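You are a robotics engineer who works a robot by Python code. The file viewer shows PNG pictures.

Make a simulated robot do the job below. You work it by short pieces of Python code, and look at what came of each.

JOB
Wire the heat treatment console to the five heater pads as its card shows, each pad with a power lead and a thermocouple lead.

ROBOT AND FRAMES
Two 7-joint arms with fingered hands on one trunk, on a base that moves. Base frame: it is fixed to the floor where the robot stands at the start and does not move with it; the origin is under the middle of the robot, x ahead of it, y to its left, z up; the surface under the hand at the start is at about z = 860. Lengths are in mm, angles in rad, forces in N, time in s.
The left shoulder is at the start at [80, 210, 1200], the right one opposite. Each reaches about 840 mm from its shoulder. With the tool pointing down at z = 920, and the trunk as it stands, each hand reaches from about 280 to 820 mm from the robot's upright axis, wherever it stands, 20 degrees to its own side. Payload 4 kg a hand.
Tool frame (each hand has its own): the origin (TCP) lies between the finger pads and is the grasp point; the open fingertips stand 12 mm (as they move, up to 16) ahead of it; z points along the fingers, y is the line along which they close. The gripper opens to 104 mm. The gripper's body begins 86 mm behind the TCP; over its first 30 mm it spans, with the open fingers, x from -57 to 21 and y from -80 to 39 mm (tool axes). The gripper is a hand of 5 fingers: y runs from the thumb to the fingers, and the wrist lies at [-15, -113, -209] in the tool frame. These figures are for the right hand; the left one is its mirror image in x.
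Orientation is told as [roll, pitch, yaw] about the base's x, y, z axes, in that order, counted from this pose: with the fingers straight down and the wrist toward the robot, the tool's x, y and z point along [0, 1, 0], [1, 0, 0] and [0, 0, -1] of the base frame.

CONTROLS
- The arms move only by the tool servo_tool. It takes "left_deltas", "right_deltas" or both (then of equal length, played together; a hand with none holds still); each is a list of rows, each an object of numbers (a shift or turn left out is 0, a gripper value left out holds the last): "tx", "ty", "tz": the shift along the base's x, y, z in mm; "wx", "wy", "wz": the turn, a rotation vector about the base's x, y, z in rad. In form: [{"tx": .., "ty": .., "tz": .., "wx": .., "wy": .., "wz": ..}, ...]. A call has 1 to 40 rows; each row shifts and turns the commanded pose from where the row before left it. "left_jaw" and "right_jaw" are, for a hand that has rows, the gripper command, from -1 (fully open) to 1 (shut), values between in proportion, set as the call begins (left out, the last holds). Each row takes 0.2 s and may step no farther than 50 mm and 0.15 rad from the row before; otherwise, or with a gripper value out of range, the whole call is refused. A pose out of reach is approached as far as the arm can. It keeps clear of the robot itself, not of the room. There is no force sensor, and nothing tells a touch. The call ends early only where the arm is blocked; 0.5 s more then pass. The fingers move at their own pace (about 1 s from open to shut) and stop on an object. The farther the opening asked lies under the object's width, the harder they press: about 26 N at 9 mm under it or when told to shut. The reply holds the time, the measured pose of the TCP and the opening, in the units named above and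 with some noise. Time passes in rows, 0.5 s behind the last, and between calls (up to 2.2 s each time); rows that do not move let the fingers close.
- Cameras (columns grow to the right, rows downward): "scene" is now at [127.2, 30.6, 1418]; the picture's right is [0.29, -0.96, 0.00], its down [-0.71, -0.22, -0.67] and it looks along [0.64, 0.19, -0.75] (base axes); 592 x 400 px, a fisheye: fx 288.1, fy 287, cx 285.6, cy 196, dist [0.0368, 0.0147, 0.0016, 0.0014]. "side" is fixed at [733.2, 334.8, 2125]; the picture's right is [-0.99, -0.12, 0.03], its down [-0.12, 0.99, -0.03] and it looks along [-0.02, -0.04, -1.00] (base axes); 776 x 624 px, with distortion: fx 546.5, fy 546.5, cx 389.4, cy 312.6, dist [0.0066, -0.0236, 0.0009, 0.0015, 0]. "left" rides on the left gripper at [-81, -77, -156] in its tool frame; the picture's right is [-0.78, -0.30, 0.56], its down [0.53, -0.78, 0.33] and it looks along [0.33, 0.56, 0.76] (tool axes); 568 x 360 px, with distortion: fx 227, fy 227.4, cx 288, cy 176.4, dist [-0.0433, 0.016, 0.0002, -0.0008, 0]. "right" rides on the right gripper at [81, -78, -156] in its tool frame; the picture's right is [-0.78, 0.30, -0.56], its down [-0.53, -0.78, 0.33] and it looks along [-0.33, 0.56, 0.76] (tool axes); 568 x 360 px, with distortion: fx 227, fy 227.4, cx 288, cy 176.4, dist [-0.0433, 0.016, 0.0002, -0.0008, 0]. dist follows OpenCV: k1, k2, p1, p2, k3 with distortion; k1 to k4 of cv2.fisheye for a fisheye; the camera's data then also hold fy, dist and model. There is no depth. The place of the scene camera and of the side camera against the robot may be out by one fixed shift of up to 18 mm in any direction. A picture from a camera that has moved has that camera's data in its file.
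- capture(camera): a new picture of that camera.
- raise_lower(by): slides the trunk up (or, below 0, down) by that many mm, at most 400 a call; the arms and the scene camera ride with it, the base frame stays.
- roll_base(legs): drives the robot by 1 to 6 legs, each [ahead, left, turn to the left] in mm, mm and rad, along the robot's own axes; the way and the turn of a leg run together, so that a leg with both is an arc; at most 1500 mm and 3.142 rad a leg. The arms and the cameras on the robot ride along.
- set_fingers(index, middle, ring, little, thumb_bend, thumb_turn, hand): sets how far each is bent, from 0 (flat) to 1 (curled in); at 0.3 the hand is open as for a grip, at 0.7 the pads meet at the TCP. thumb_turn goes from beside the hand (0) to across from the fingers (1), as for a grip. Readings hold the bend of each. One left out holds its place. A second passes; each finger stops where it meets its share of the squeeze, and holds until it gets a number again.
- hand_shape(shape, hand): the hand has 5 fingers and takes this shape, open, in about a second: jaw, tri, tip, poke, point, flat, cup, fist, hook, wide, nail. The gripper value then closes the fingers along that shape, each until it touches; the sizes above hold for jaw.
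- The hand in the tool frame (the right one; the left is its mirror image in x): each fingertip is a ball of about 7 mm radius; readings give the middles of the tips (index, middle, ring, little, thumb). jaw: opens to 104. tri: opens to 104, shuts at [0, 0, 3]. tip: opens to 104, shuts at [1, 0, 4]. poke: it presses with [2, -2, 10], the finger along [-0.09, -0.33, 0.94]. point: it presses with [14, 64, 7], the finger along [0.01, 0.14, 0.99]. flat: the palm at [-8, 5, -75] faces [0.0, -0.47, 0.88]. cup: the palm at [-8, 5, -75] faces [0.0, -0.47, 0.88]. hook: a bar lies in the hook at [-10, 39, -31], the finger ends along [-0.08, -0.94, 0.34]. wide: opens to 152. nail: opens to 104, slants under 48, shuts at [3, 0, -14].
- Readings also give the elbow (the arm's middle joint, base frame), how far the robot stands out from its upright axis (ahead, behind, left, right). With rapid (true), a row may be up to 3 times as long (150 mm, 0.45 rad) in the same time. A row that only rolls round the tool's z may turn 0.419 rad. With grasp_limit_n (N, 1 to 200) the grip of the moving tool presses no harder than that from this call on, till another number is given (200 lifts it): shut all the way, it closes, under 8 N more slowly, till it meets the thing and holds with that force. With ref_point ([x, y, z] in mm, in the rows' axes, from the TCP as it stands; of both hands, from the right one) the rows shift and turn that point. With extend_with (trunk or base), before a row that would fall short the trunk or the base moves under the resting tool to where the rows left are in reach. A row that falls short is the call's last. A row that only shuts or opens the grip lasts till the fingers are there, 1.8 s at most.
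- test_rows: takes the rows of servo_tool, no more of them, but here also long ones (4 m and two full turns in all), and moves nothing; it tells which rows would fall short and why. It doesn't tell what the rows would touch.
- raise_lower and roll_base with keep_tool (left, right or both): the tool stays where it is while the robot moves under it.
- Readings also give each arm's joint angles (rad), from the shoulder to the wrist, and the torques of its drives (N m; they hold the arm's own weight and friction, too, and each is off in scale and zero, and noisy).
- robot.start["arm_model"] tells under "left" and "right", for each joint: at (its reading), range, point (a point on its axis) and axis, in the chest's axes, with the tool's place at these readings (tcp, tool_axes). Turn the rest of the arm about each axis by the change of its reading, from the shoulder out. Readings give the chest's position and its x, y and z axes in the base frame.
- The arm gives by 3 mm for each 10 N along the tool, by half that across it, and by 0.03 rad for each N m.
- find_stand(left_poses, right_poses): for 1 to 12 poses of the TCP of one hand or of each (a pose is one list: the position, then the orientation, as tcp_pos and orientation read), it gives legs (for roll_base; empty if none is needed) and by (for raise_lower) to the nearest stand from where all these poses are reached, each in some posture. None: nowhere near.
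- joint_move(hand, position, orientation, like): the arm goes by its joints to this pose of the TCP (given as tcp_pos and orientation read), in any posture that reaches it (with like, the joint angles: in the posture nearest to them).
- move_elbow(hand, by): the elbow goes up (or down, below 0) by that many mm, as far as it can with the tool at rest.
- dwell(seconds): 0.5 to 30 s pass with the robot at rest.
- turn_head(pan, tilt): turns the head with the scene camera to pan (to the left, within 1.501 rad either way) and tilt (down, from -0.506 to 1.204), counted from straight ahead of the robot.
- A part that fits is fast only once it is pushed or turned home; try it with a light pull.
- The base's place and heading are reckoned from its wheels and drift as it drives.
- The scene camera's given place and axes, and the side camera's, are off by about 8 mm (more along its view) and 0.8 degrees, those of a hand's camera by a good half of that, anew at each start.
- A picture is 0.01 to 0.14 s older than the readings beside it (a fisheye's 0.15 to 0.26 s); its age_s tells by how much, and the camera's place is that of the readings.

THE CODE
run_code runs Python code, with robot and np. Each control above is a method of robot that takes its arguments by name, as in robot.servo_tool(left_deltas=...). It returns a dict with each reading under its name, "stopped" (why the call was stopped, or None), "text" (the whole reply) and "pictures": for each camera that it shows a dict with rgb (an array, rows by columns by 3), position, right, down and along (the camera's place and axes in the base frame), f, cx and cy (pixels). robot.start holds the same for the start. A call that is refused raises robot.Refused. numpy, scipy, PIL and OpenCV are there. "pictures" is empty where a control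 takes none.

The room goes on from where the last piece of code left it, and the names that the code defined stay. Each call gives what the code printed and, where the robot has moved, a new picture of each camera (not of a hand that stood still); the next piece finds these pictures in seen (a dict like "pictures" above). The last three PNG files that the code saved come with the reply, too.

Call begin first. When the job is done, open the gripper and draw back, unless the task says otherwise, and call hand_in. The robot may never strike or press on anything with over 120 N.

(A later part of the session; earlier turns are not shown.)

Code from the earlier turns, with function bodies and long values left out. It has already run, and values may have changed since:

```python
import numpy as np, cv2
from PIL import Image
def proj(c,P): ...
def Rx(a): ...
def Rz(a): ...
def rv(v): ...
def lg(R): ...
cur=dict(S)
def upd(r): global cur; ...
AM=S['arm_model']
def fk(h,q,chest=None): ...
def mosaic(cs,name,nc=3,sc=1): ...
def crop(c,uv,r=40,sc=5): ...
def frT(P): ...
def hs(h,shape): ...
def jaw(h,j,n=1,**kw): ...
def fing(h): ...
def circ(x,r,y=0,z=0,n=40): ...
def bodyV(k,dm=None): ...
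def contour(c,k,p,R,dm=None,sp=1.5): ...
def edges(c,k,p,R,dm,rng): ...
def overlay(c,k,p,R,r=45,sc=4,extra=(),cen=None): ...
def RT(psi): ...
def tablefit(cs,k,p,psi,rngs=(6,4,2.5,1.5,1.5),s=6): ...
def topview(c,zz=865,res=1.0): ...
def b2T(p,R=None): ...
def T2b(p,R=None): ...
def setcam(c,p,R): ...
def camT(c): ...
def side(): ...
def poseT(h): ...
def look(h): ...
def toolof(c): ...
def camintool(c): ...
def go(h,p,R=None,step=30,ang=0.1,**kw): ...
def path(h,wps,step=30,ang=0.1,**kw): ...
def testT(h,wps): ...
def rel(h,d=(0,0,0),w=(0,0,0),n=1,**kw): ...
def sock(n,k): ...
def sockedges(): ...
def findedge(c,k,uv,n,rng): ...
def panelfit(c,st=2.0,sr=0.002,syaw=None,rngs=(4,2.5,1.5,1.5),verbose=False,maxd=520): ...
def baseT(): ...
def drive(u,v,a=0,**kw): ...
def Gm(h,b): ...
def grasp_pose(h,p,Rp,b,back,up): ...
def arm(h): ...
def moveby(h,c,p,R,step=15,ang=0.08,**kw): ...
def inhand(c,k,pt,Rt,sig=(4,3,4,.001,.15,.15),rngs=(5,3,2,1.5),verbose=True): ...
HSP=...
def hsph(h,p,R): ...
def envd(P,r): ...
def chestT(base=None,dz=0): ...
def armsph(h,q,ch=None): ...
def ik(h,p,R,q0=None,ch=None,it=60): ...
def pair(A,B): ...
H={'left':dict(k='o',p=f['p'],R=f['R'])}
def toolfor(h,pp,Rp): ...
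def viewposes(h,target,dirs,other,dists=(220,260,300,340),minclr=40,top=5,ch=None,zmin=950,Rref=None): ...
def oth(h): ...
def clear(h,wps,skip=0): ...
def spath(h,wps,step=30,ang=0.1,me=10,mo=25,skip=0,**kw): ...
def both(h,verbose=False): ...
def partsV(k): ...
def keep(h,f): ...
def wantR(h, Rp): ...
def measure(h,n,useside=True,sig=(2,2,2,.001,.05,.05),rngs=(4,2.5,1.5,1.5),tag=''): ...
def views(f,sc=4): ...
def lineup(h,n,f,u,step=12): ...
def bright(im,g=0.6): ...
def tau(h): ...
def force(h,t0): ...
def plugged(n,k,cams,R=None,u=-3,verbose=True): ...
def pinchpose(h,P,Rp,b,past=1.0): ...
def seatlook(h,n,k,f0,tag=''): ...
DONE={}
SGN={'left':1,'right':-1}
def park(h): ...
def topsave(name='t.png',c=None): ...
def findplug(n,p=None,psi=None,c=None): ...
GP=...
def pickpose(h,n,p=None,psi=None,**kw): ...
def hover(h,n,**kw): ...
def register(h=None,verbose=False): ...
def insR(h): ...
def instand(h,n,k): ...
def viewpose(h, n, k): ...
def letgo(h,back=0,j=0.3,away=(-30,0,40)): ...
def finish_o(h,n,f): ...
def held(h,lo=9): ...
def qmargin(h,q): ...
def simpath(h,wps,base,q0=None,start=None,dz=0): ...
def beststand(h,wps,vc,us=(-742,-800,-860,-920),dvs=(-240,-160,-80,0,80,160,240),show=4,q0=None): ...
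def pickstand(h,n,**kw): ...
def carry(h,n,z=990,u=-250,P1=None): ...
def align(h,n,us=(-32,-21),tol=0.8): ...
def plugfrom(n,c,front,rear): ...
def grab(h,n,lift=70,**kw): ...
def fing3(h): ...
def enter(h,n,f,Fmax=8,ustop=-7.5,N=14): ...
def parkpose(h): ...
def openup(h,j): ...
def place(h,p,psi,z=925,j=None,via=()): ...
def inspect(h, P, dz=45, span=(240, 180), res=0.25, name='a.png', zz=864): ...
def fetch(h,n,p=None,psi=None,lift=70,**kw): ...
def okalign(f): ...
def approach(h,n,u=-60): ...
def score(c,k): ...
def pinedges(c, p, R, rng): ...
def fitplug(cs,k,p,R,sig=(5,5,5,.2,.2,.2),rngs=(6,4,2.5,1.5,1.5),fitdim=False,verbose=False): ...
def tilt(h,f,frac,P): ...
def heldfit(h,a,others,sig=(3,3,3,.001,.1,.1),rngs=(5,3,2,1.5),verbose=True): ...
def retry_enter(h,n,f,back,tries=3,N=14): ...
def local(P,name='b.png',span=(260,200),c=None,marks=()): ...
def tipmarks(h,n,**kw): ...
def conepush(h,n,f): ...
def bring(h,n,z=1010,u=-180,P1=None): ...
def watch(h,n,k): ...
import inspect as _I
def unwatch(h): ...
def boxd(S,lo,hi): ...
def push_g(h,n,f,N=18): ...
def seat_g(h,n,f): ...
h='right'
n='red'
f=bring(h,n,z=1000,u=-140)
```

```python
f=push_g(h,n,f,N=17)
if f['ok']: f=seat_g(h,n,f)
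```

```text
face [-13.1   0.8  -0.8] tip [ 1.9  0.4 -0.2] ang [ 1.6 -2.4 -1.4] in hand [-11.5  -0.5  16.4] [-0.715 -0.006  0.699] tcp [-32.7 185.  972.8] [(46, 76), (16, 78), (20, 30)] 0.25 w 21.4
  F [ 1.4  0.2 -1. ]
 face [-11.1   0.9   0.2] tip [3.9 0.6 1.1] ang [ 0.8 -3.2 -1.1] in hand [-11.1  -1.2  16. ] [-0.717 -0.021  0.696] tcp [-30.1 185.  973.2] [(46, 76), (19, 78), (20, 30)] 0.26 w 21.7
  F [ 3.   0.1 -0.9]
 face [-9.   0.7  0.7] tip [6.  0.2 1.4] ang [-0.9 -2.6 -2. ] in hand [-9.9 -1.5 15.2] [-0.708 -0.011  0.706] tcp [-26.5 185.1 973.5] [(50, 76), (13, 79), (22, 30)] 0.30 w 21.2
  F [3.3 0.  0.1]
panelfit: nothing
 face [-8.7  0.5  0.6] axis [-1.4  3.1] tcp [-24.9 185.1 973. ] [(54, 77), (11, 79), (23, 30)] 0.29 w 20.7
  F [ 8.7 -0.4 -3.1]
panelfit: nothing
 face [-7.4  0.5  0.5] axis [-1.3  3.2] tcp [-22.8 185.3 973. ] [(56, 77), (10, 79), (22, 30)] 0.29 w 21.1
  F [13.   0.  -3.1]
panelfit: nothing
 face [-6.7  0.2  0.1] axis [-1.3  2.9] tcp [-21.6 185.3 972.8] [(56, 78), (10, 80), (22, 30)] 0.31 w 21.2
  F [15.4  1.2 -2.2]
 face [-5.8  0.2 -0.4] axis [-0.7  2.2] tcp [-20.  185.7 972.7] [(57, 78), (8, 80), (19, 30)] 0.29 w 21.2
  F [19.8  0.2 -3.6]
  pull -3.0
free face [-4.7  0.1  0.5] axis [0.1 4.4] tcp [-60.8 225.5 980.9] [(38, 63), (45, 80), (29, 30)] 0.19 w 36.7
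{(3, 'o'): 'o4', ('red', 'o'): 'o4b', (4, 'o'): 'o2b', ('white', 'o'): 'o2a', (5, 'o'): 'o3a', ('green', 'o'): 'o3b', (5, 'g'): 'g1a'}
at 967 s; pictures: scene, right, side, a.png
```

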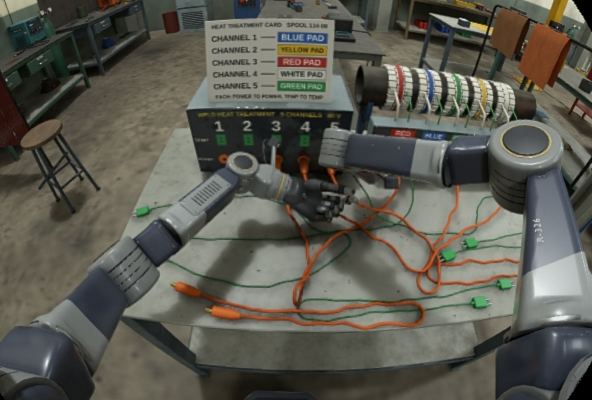

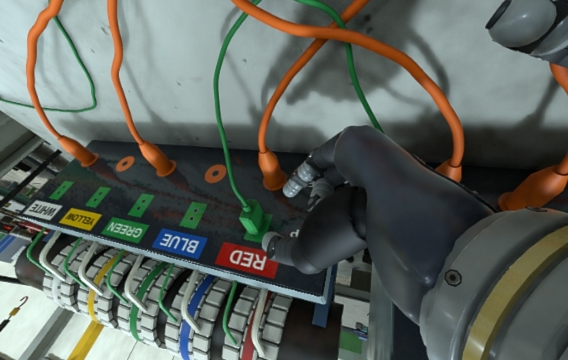

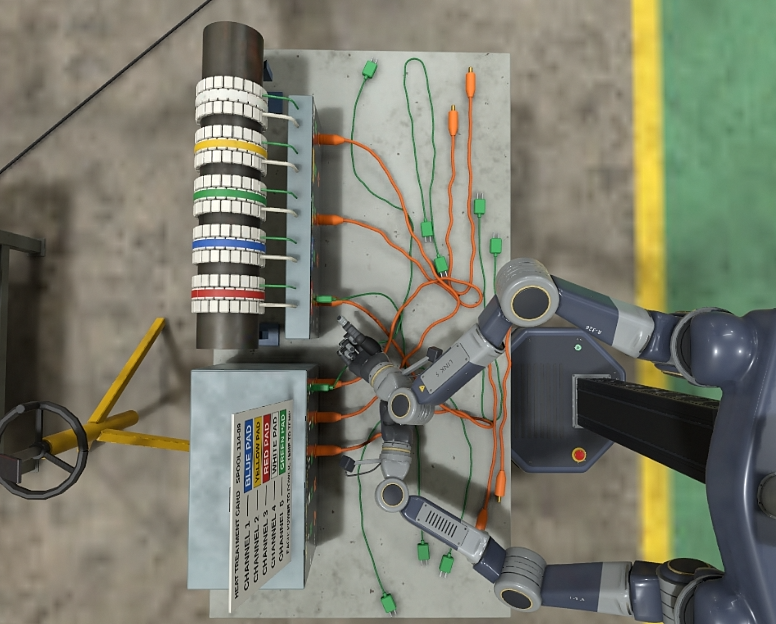

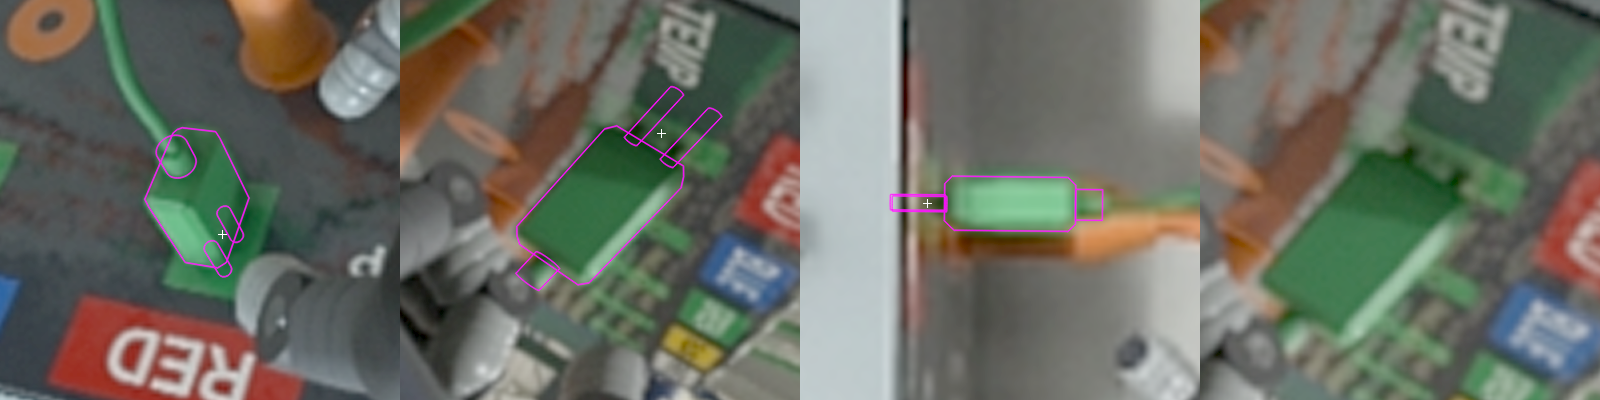

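```python
def seat_g(h,n,f,steps=(4,3,3,3,3,2,2,2),lat=None):
    t0=f['t0']; lat=np.zeros(3) if lat is None else lat
    for st in steps:
        rel(h,np.array([st,0,0])+lat,n=3); held(h,7); f=seatlook(h,n,'g',f); F=force(h,t0); print('  F',F.round(1))
        lat=np.clip(np.array([0,f['R'][1,0]*12-F[1]*0.1,f['R'][2,0]*15-F[2]*0.15]),-1.3,1.3)
        if F[0]>24 or (F[0]>17 and f['e'][0]>-3.0): break
    for i in range(5):
        rel(h,[-min(7,max(1.5,(F[0]+3)/2)),0,0],n=3); F=force(h,t0)
        if F[0]<-2.5 or (f['e'][0]<-4.5 and F[0]<3): break
    print('  pull %.1f'%F[0]); 
    if F[0]<0: rel(h,[2,0,0])
    openup(h,0.3); p,R=poseT(h); rel(h,-R[:,2]*55+[0,0,8],n=4)
    f=seatlook(h,n,'g',f,'free'); c=look(oth(h))
    mosaic([bright(i) for i in views(f)]+[bright(crop(c,proj(c,sock(n,'g')+[-10,0,0]),40,5),0.5)],'a.png',4)
    if f['e'][0]>-2.0: DONE[(n,'g')]=H[h]['n']
    print(DONE); return f
def repush_g(h,n,f,N=20):
    Rp=Rx(SGN[h]*np.pi/2); ctr=f['p']+f['R'][:,0]*-24
    pR=Rp@Gm(h,np.radians(45)).T; pp=ctr-pR@[0,-1.2,3.3]
    a=panelfit(look(h)); moveby(h,a,pp-pR@[0,0,20],pR,12)
    a=panelfit(look(h)); moveby(h,a,pp,pR,7)
    a=panelfit(look(h)); e=pp-toolof(a)[0]
    if np.abs(e).max()>1.0: rel(h,e)
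    jaw(h,1.0,2,grasp_limit_n=N); fing3(h); held(h,12)
    lat=np.array([0,f['R'][1,0],f['R'][2,0]])*22
    f=dict(f); f['t0']=tau(h); return seat_g(h,n,f,(3,4,3,3,3,2,2,2),lat)
f=repush_g(h,n,f)
```

```text
tip 17.2 [0.2, 15.4, 3.6]  [0.2, -19.8, 3.0]
 face [-5.6 -0.2  1.3] axis [-0.1  2. ] tcp [-30.4 182.8 973.3] [(43, 74), (25, 80), (19, 30)] 0.27 w 17.2
  F [ 6.7 -1.2  0.5]
 face [-5.7 -0.2  1.4] axis [-0.8  1.5] tcp [-29.2 183.2 973.1] [(43, 75), (25, 80), (18, 30)] 0.25 w 17.3
  F [13.5 -0.2  1.1]
panelfit: nothing
 face [-1.5 -1.1  0.2] axis [-2.4 -1. ] tcp [-25.2 183.2 973.3] [(48, 73), (24, 80), (19, 31)] 0.38 w 17.3
  F [13.8 -0.7  0.3]
panelfit: nothing
 face [-2.4 -0.9  1.1] axis [-2.7 -1.2] tcp [-24.8 183.2 974. ] [(49, 74), (19, 80), (19, 31)] 0.33 w 17.5
  F [18.1 -1.2 -1.6]
  pull -5.1
free face [-0.8 -0.3  1.4] axis [-0.8 -0.3] tcp [-63.3 220.1 982.8] [(37, 61), (40, 82), (29, 31)] 0.21 w 37.8
{(3, 'o'): 'o4', ('red', 'o'): 'o4b', (4, 'o'): 'o2b', ('white', 'o'): 'o2a', (5, 'o'): 'o3a', ('green', 'o'): 'o3b', (5, 'g'): 'g1a', ('red', 'g'): 'g4a'}
at 980 s; pictures: scene, right, side, a.png
```

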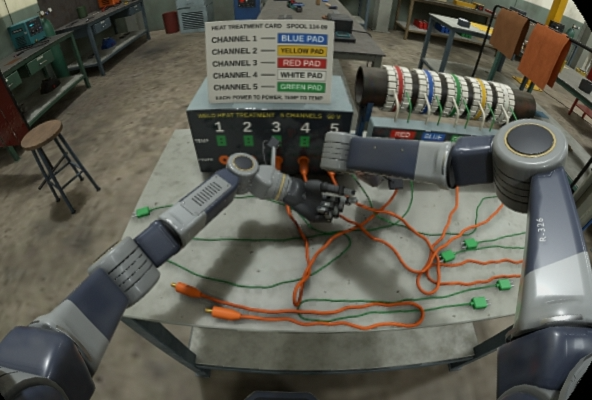

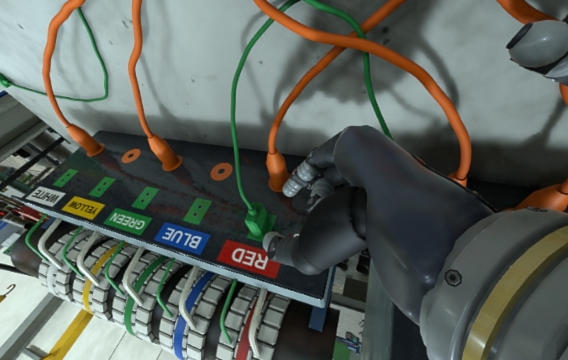

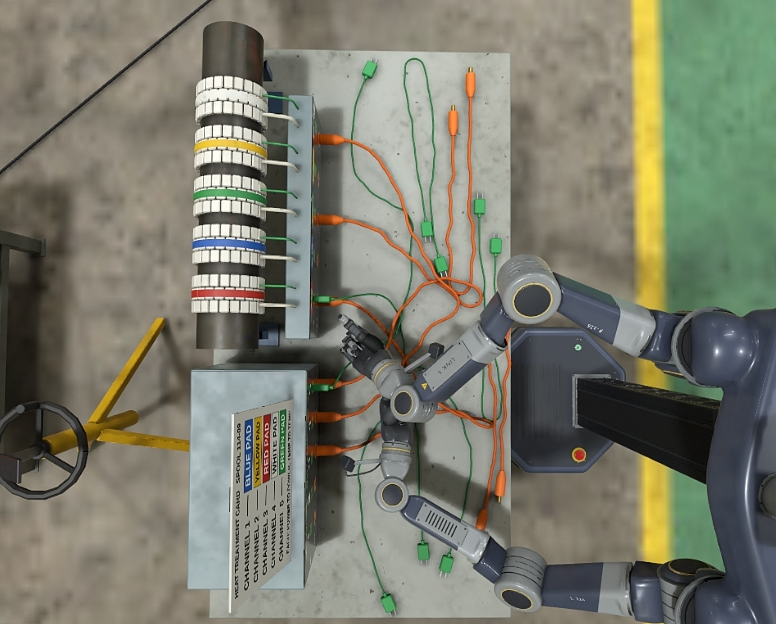

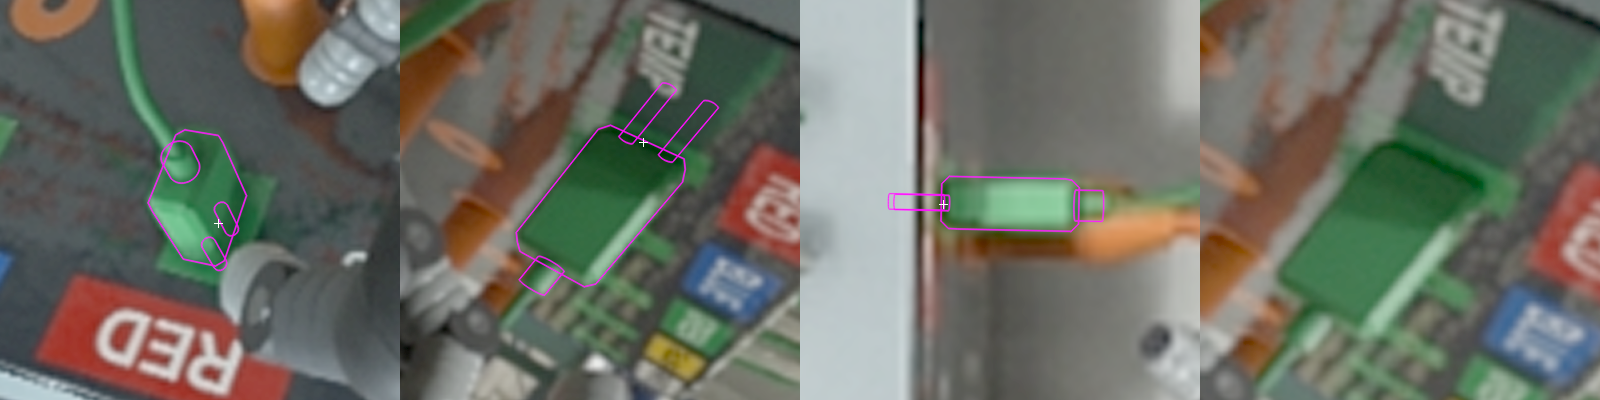

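```python
unwatch('left'); park('right'); topsave()
print({k:v for k,v in cur.items() if 'stand' in k or 'out' in k or 'chest' in k})
print([ (j['range']) for j in robot.start['arm_model']['right']['joints']] if 'joints' in robot.start['arm_model']['right'] else robot.start['arm_model']['right'].keys())
```

```text
path err left [-2.491  3.83   0.8  ] [-0.002 -0.002  0.004]
{'stands out': [377.0, 270.0, 565.0, 562.0], 'chest position': [101.0, 506.1, 1201.8], 'chest axes': [[0.9977, 0.0673, -0.001], [-0.0673, 0.9977, 0.0], [0.001, 0.0, 1.0]], "right joints allow a turn about the tool's z of": [0.873, -2.618], "left joints allow a turn about the tool's z of": [2.618, -0.873]}
dict_keys(['at', 'range', 'point', 'axis', 'slides', 'tcp', 'tool_axes'])
at 991 s; pictures: scene, right, left, side, t.png
```

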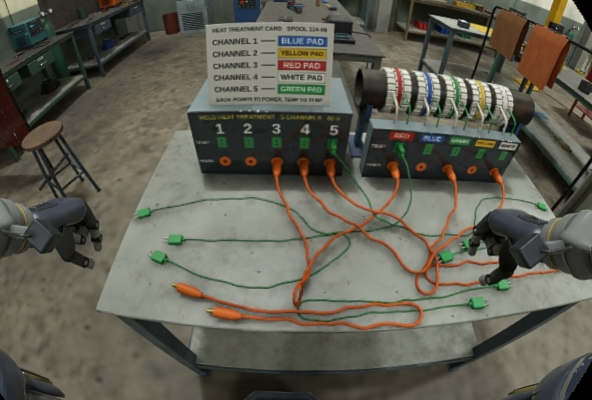

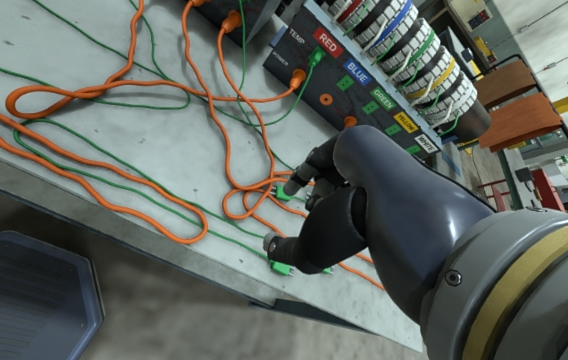

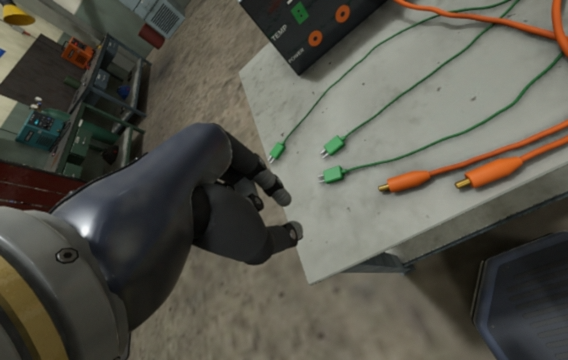

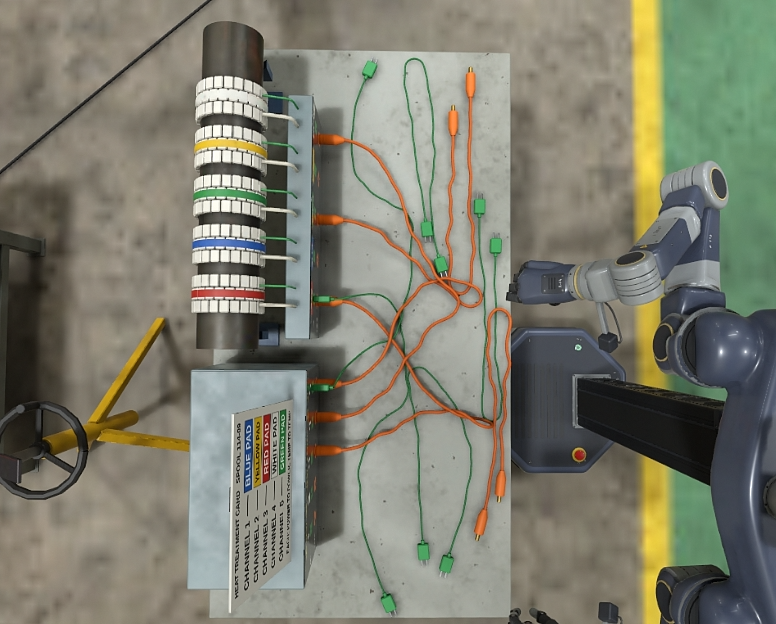

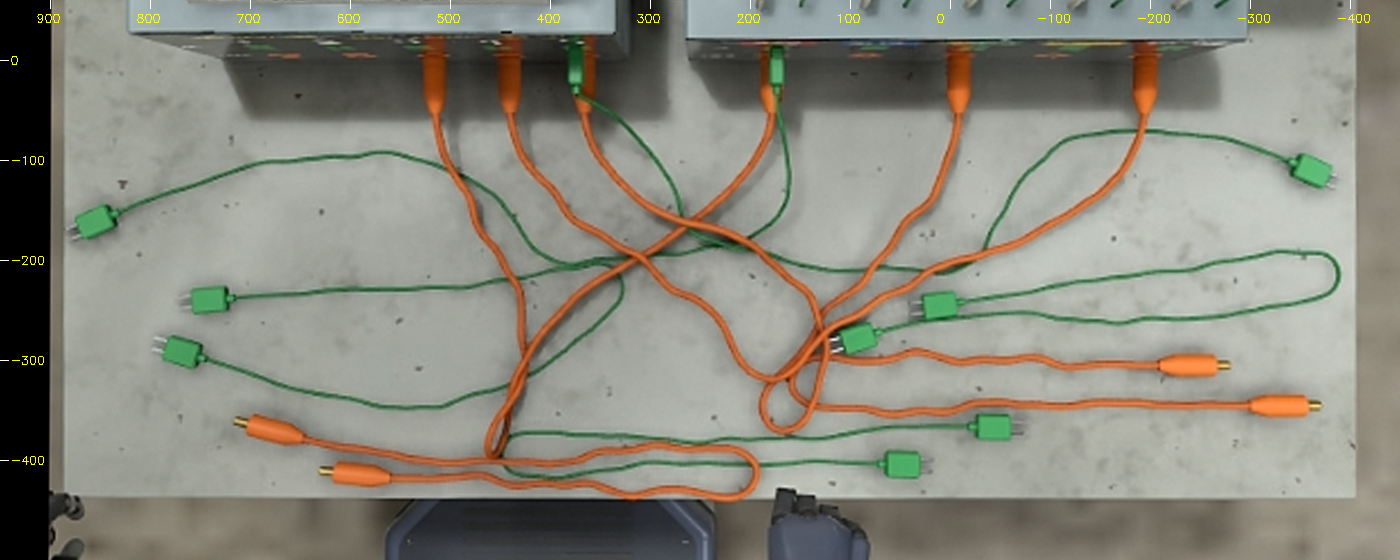

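```python
def chestB(u,v,a,dz=0):
    return np.array([u,v,1200.+dz])+Rz(a)@[80,0,0],Rz(a)
c,C=chestT(); print(c,baseT())
rng=np.random.default_rng(0); rg=np.array(AM['right']['range']); print(rg)
def chestB(u,v,a,dz=0):
    b,ba_=baseT(); c,C=chestT(); off=Rz(-ba_)@(c-np.r_[b,0]); return np.array([u,v,dz])+Rz(a)@off,Rz(a-ba_)@C
def simp(h,wps,ch,q0):
    q=np.array(q0,float); p0,Ra,_,_=fk(h,q,ch); mm=9; me=1e9
    for p,R in wps:
        w=lg(R@Ra.T); n=int(max(1,np.ceil(np.linalg.norm(p-p0)/80),np.ceil(np.linalg.norm(w)/0.35)))
        for t in np.arange(1,n+1)/n:
            q=ik(h,p0+(p-p0)*t,rv(w*t)@Ra,q,ch,25)
            if q is None: return -1,None,0
        mm=min(mm,qmargin(h,q)); A=armsph(h,q,ch); me=min(me,envd(A[0][len(HSP):],A[1][len(HSP):]).min()); p0,Ra=p,R
    return mm,q,me
qR=np.array(cur['right_joint angles'])
import time
for P,psi in (((-240,760),90),((-290,790),75),((-170,870),112),((-250,600),60)):
    gp,gR=grasp_pose('right',[P[0],P[1],866.7],Rz(np.radians(psi)),np.radians(45),21.5,2.8); res=[]; t1=time.time()
    for a in (0,0.4,0.8):
        for u in (-742,-800):
            for dv in (-560,-420,-280,-140,0,140):
                m,q,me=simp('right',[(gp+[0,0,110],gR),(gp,gR)],chestB(u,P[1]+dv,a),qR)
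                if q is not None: res.append((round(m,2),a,u,dv,round(me),q.round(2)))
    res.sort(key=lambda r:-r[0]); print(P,psi,'%.0fs'%(time.time()-t1))
    for a in (0,0.4,0.8):
        for r in [r for r in res if r[1]==a][:2]: print('   ',r)
```

```text
[-742.667  477.669 1201.8  ] (array([-746.675,  474.626]), np.float64(0.00626815783683396))
[[-1.867  1.867]
 [-1.152  2.164]
 [-2.566  2.566]
 [ 0.035  2.566]
 [-2.862  2.862]
 [-2.007  2.007]
 [-3.002  3.002]]
(-240, 760) 90 1s
    (np.float64(0.28), 0.4, -742, -140, 123, array([ 0.59,  1.02, -1.25,  0.97,  1.91, -1.61, -2.72]))
    (np.float64(0.16), 0.4, -742, -280, 120, array([ 0.11,  1.14, -1.18,  0.54,  2.  , -1.49, -2.76]))
    (np.float64(0.43), 0.8, -742, -280, 110, array([ 0.88,  0.96, -1.25,  1.09,  1.87, -1.47, -2.57]))
    (np.float64(0.27), 0.8, -800, -280, 122, array([ 0.75,  1.07, -1.18,  0.77,  1.92, -1.56, -2.73]))
(-290, 790) 75 1s
    (np.float64(0.49), 0, -742, -140, 122, array([ 0.16,  1.01, -1.29,  1.03,  1.92, -1.33, -2.51]))
    (np.float64(0.37), 0, -742, 0, 110, array([ 0.56,  0.95, -1.31,  1.19,  1.87, -1.56, -2.62]))
    (np.float64(0.7), 0.4, -742, -280, 117, array([ 0.39,  0.98, -1.35,  1.16,  1.86, -1.09, -2.31]))
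    (np.float64(0.61), 0.4, -742, -140, 86, array([ 0.89,  0.85, -1.41,  1.45,  1.77, -1.33, -2.37]))
    (np.float64(0.75), 0.8, -742, -420, 120, array([ 0.59,  1.  , -1.35,  1.13,  1.82, -0.94, -2.18]))
    (np.float64(0.67), 0.8, -800, -280, 95, array([ 1.03,  0.89, -1.34,  1.31,  1.78, -1.23, -2.33]))
(-170, 870) 112 1s
(-250, 600) 60 1s
    (np.float64(0.66), 0, -742, -140, 122, array([ 0.23,  1.  , -1.34,  1.11,  1.89, -1.1 , -2.34]))
    (np.float64(0.54), 0, -742, 0, 109, array([ 0.62,  0.93, -1.33,  1.24,  1.85, -1.36, -2.46]))
    (np.float64(0.84), 0.4, -742, -280, 126, array([ 0.46,  1.01, -1.45,  1.23,  1.81, -0.83, -2.09]))
    (np.float64(0.68), 0.4, -800, -140, 103, array([ 0.81,  0.93, -1.34,  1.26,  1.81, -1.18, -2.32]))
    (np.float64(0.82), 0.8, -742, -420, 131, array([ 0.65,  1.04, -1.47,  1.21,  1.73, -0.69, -1.9 ]))
    (np.float64(0.7), 0.8, -800, -280, 97, array([ 1.1 ,  0.9 , -1.4 ,  1.37,  1.71, -1.01, -2.13]))
at 991 s; pictures: none, as the robot has not moved
```

```python
findplug('g2a',(-245,25),92); findplug('g2b',(-284,108),105)
local((-270,50),span=(360,240),marks=list(tipmarks('right','g2a'))+list(tipmarks('right','g2b')))
```

```text
g2a at [-248.1   26.5  866.7] psi 96 [(33, 34)] 0.34
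g2b at [-282.9  108.   866.7] psi 107 [(31, 33)] 0.15
at 991 s; pictures: b.png
```

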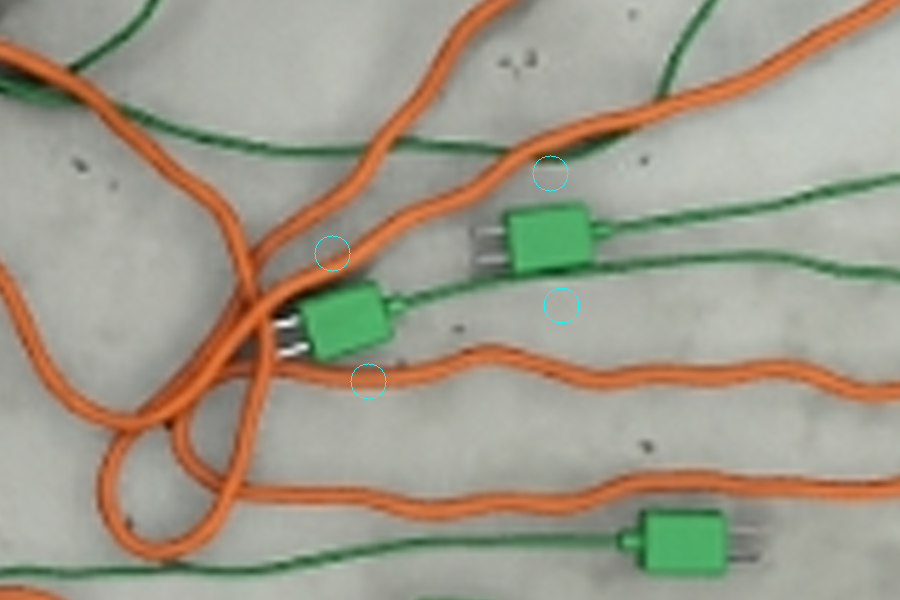

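```python
gp,gR=pickpose('right','g2a'); res=[]
for a in (0.4,0.6,0.8,1.0):
    for u in (-760,-800):
        for v in range(-450,100,70):
            m,q,me=simp('right',[(gp+[0,0,110],gR),(gp,gR)],chestB(u,v,a),qR)
            if q is not None: res.append((round(float(m),2),a,u,v,round(me),q.round(2)))
res.sort(key=lambda r:-r[0])
for a in (0.4,0.6,0.8,1.0):
    for r in [r for r in res if r[1]==a][:2]: print('   ',r)
print({k:v for k,v in cur.items() if 'head' in k})
r=robot.turn_head(pan=-1.45,tilt=0.45); c=r['pictures']['scene']; Image.fromarray(c['rgb']).resize((1184,800)).save('a.png'); cs_=camT(c); print(cs_['position'],cs_['along'])
upd(robot.turn_head(pan=0,tilt=0.85));
```

```text
(0.15, 0.4, -760, -170, 117, array([ 0.3 ,  1.12, -1.2 ,  0.64,  1.96, -1.66, -2.85]))
    (0.15, 0.4, -760, -100, 118, array([ 0.52,  1.07, -1.23,  0.82,  1.91, -1.73, -2.85]))
    (0.25, 0.6, -760, -170, 115, array([ 0.69,  1.03, -1.23,  0.92,  1.9 , -1.65, -2.75]))
    (0.24, 0.6, -760, -240, 113, array([ 0.46,  1.09, -1.2 ,  0.72,  1.95, -1.58, -2.77]))
    (0.31, 0.8, -760, -240, 111, array([ 0.84,  1.  , -1.22,  0.97,  1.88, -1.59, -2.69]))
    (0.29, 0.8, -760, -310, 110, array([ 0.59,  1.08, -1.18,  0.75,  1.93, -1.52, -2.71]))
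    (0.35, 1.0, -760, -310, 109, array([ 0.97,  1.  , -1.2 ,  0.97,  1.87, -1.54, -2.65]))
    (0.31, 1.0, -760, -380, 108, array([ 0.71,  1.08, -1.16,  0.71,  1.92, -1.49, -2.69]))
{'robot x, y, heading': [97.2, 502.8, 0.072], 'head pan, tilt': [-0.002, 0.799]}
Traceback (most recent call last):
  File "code109", line 11, in <module>
    r=robot.turn_head(pan=-1.45,tilt=0.45); c=r['pictures']['scene']; Image.fromarray(c['rgb']).resize((1184,800)).save('a.png'); cs_=camT(c); print(cs_['position'],cs_['along'])
                                              ~~~~~~~~~~~~~^^^^^^^^^
KeyError: 'scene'
at 993 s; pictures: scene, side
```

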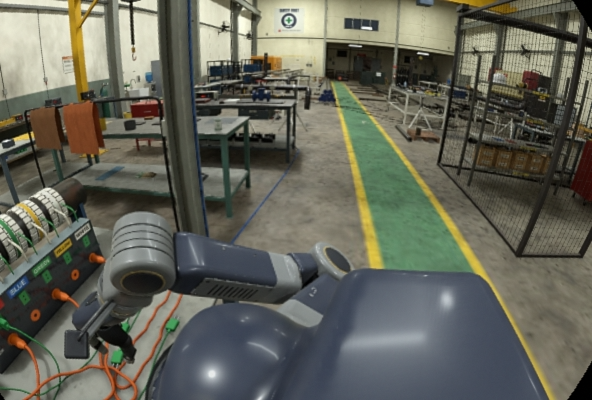

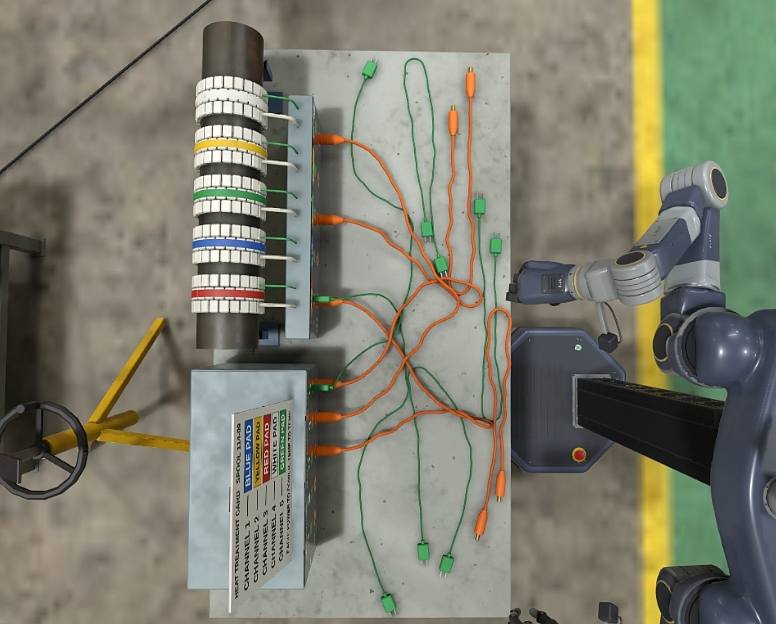

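```python
upd(robot.turn_head(pan=0,tilt=0.8))
h='right'
drive(-800,-240); register(h); drive(-770,-240,0.8); register(h)
hover(h,'g2a',jaw=0.27); fing3(h)
```

```text
base (array([-803.847, -258.402]), np.float64(-0.006731842163166038))
panelfit: nothing
registered left [-0.3  8.6] 5.9 212
base (array([-771.418, -235.011]), np.float64(0.7931692018798752))
registered right [-0.  -0.2] 0.5 189
right q [0.838, 1.063, -1.148, 1.007, 1.894, -1.662, -2.604] elbow [-310. -355. 1049.] wrist [-119. -124. 1074.] tcp [-245.3    3.9  914.7]
   tip 35.5 [0.2, 26.4, 4.4]  [0.1, -27.5, 3.7]
at 1009 s; pictures: scene, right, left, side
```

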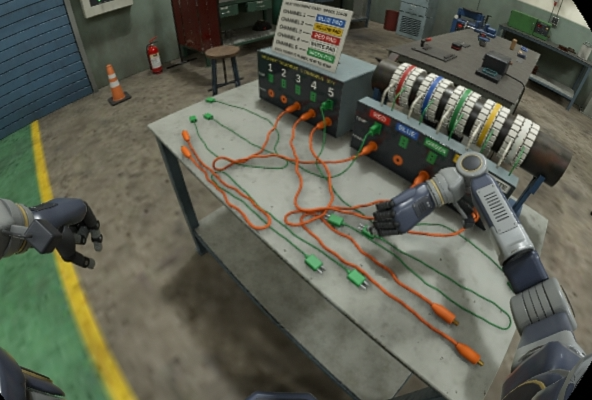

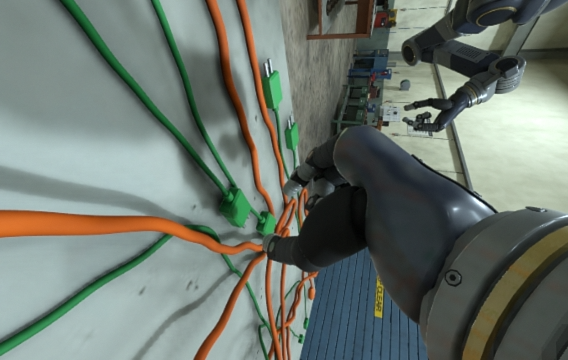

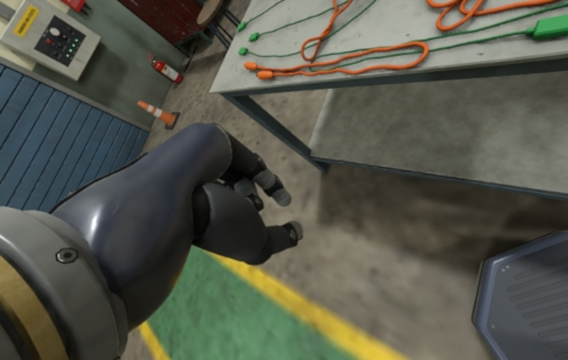

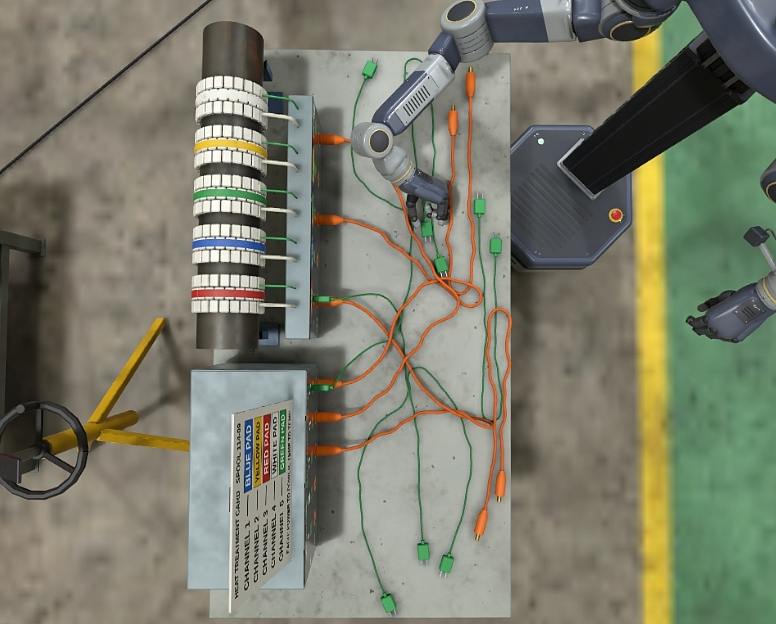

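```python
grab(h,'g2a',lift=60,up=3.3,N=15)
```

```text
own view [-246.7   27.4  866.7] 97.8 [(61, 73)] 0.12
  own view [-246.6   28.   866.7] 97.1 [(64, 74)] 0.12
  tcp off [-0.8  1.9  0.1] in hand [-11.3  -0.6  16.2]
   tip 17.1 [0.2, 16.9, 5.0]  [-0.5, -22.3, 2.6]
   tip 9.6 [2.2, 10.1, 5.7]  [-0.9, -23.1, 3.7]
at 1016 s; pictures: scene, right, side, a.png
```

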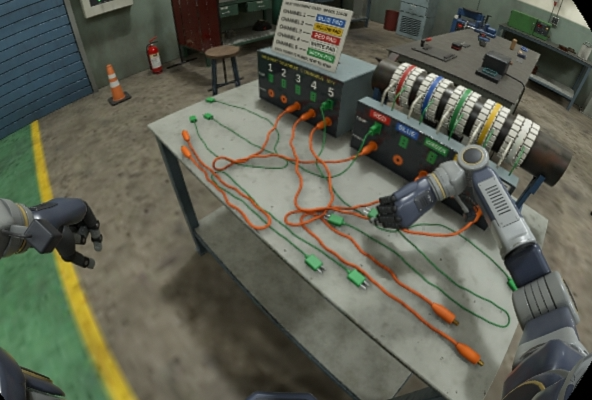

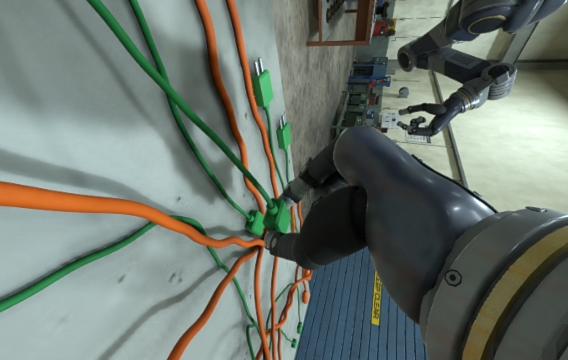

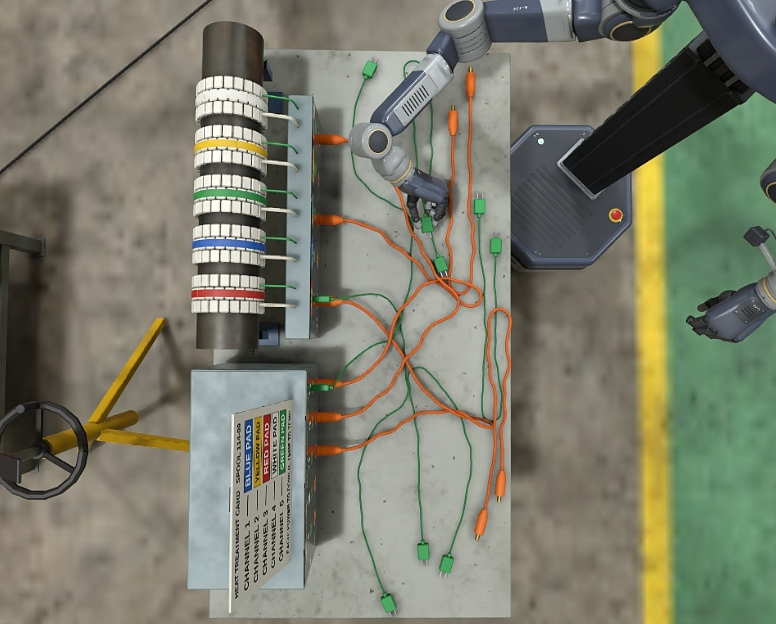

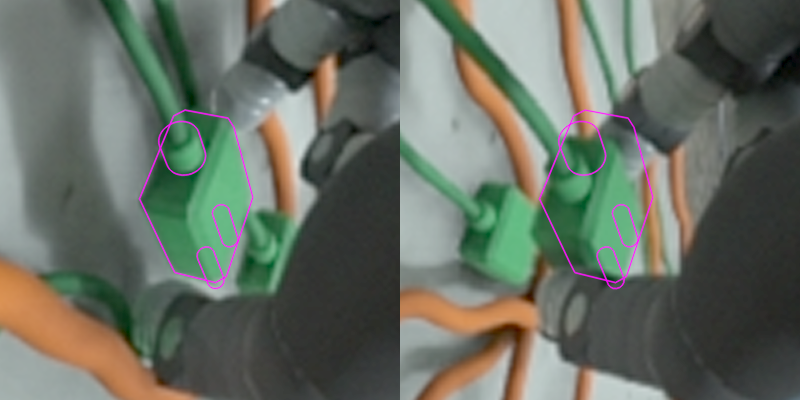

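```python
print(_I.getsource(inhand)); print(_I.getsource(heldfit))
c=look(h); g=inhand(c,'g',H[h]['p']+[0,-6,0],H[h]['R'],sig=(5,3,5,.15,.15,.15)); fing3(h)
print(g['p'],g['R'])
mosaic([bright(overlay(camintool(c),'g',g['p'],g['R'],40,7)),bright(crop(c,(280,218),40,7))],'a.png',2)
```

```text
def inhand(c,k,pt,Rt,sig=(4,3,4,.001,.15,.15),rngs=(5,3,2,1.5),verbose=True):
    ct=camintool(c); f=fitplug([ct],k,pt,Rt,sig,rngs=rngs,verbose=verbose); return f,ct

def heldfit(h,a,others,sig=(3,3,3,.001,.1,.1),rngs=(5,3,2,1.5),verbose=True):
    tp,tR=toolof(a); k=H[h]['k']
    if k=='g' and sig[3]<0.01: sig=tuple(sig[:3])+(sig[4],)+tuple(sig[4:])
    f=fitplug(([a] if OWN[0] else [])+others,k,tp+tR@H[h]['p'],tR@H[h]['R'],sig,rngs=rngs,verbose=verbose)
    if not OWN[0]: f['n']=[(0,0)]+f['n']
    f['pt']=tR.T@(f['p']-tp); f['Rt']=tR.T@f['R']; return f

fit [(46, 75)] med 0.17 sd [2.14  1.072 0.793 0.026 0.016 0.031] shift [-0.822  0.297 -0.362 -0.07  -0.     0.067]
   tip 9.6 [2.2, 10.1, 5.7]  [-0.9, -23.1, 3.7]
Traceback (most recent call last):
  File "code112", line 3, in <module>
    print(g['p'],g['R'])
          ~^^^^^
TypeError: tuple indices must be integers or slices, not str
at 1016 s; pictures: none, as the robot has not moved
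```

```python
g=g[0]; print(g['p'],g['R'], g['p']+g['R'][:,0]*-19)
for t in ([2.2,10.1,5.7],[-0.9,-23.1,3.7]): print('tip in plug',g['R'].T@(np.array(t)-g['p']))
mosaic([bright(overlay(camintool(c),'g',g['p'],g['R'],40,7)),bright(crop(c,(280,218),40,7))],'a.png',2)
```

```text
[-10.401  -5.196  15.904] [[-0.7    0.094 -0.708]
 [ 0.067  0.996  0.065]
 [ 0.711 -0.002 -0.703]] [ 2.898 -6.478  2.395]
tip in plug [-15.043  16.432  -0.756]
tip in plug [-16.535 -16.908   0.694]
at 1016 s; pictures: a.png
```

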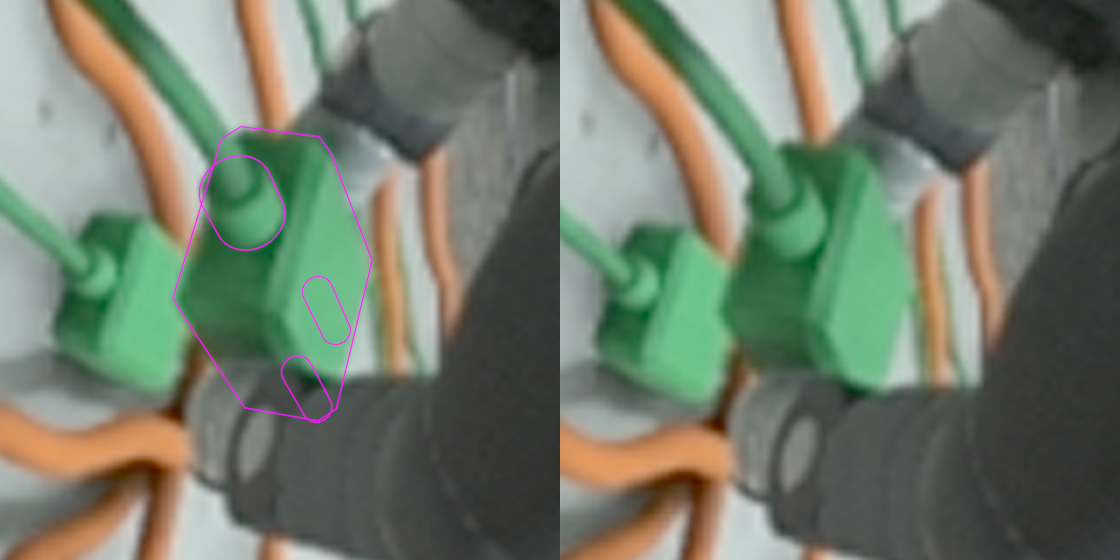

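```python
H[h]['p'],H[h]['R']=g['p'],g['R']
tk=[k for k in cur if k.startswith('right') and 'tip' in k]; print(tk)
def held(h,lo=9):
    T=np.array(cur[h+tk[0][5:]]); d=np.linalg.norm(T[0]-T[4])
    if H[h]['k']=='g':
        if d<29: raise RuntimeError('plug lost? tips %.1f apart'%d)
    elif cur[h+'_gripper_width']<lo: raise RuntimeError('plug lost, opening %.1f'%cur[h+'_gripper_width'])
held(h)
P,R=toolfor(h,np.array([-235,60,1000.]),Rz(np.radians(40)))
p0,Ra=poseT(h)
spath(h,[(p0+[0,0,50],Ra),(P,R)],20,0.09); held(h); fing3(h); arm(h)
q=cur['right_joint angles']
for v in (-100,0,100,200,300):
    print(v,simp(h,[(P,R)],chestB(-760,v,0),q)[:2], simp(h,[(P,R),toolfor(h,np.array([-200,60,1020.]),Rz(np.radians(35))@insR(h))],chestB(-760,v,0),q)[:2])
```

```text
['right_fingertips']
   tip 9.6 [2.2, 10.1, 5.7]  [0.1, -24.5, 3.8]
right q [1.018, 0.993, -1.26, 1.808, 1.129, -0.942, -1.082] elbow [-328. -402. 1035.] wrist [-293. -128. 1155.] tcp [-252.8   53.7 1004.1]
-100 (np.float64(0.811646000188588), array([ 0.212,  1.146, -1.212,  1.404,  1.542, -0.898, -1.514])) (np.float64(0.5281541828804601), array([-0.464,  1.595, -1.899,  1.135,  0.807, -1.479, -1.167]))
0 (np.float64(0.6633221452643391), array([ 0.516,  1.101, -1.234,  1.552,  1.668, -1.017, -1.662])) (np.float64(0.4912541688670573), array([-0.138,  1.625, -1.896,  1.532,  0.73 , -1.516, -1.092]))
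100 (np.float64(0.6256895162126607), array([ 0.787,  1.083, -1.232,  1.59 ,  1.819, -1.175, -1.854])) (np.float64(0.39273633947345854), array([ 0.212,  1.597, -1.873,  1.823,  0.6  , -1.503, -1.132]))
200 (np.float64(0.64638100582882), array([ 0.997,  1.103, -1.215,  1.516,  1.96 , -1.361, -2.057])) (np.float64(0.19949954464578135), array([ 0.623,  1.494, -1.828,  2.016,  0.442, -1.413, -1.326]))
300 (np.float64(0.45039797343253896), array([ 1.124,  1.163, -1.195,  1.332,  2.07 , -1.557, -2.263])) (np.float64(0.12819679778125403), array([ 1.067,  1.33 , -1.756,  2.087,  0.374, -1.212, -1.687]))
at 1019 s; pictures: scene, right, side
```

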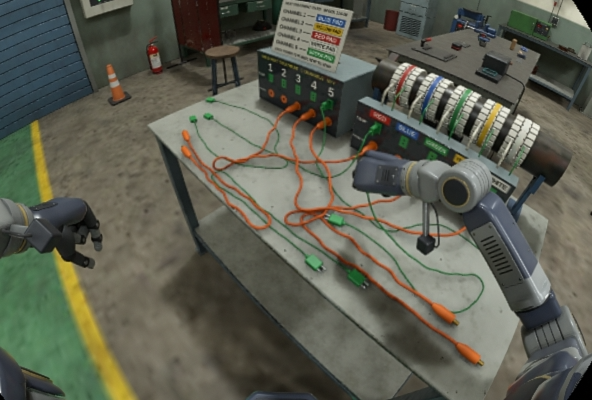

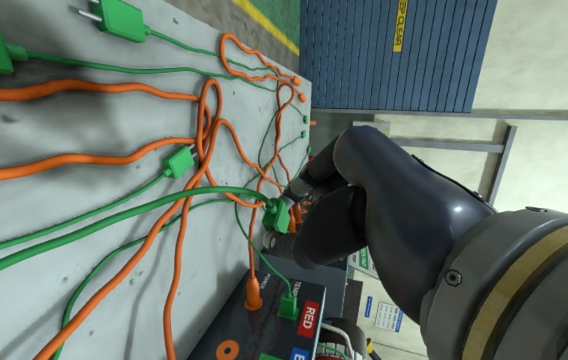

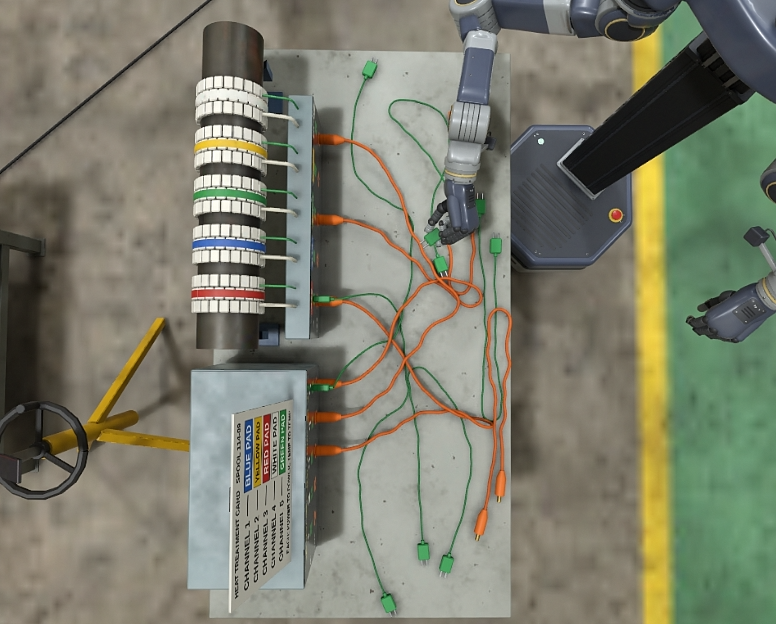

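```python
drive(-770,-150,0.4,keep_tool=h); drive(-755,60,0,keep_tool=h); held(h); fing3(h); arm(h)
register('left')
P,R=toolfor(h,np.array([-190,120,1030.]),Rz(np.radians(35))@insR(h))
spath(h,[(P,R)],20,0.09); held(h); fing3(h); arm(h)
```

```text
base (array([-767.02 , -149.712]), np.float64(0.4006460311517215))
base (array([-757.793,   59.509]), np.float64(-0.0043539688482785235))
   tip 9.6 [2.2, 10.1, 5.7]  [-0.6, -24.2, 4.4]
right q [0.667, 1.018, -1.159, 1.606, 1.684, -1.175, -1.761] elbow [-495. -320. 1040.] wrist [-295. -129. 1156.] tcp [-253.3   53.4 1003.7]
registered left [-2.7 -0. ] 2.1 244
   tip 9.6 [2.2, 10.1, 5.7]  [-0.6, -24.2, 4.4]
right q [-0.084, 1.525, -1.758, 1.529, 0.614, -1.569, -1.216] elbow [-379. -145. 1194.] wrist [-415.  148. 1138.] tcp [-205.5  112.1 1025. ]
at 1039 s; pictures: scene, right, left, side
```

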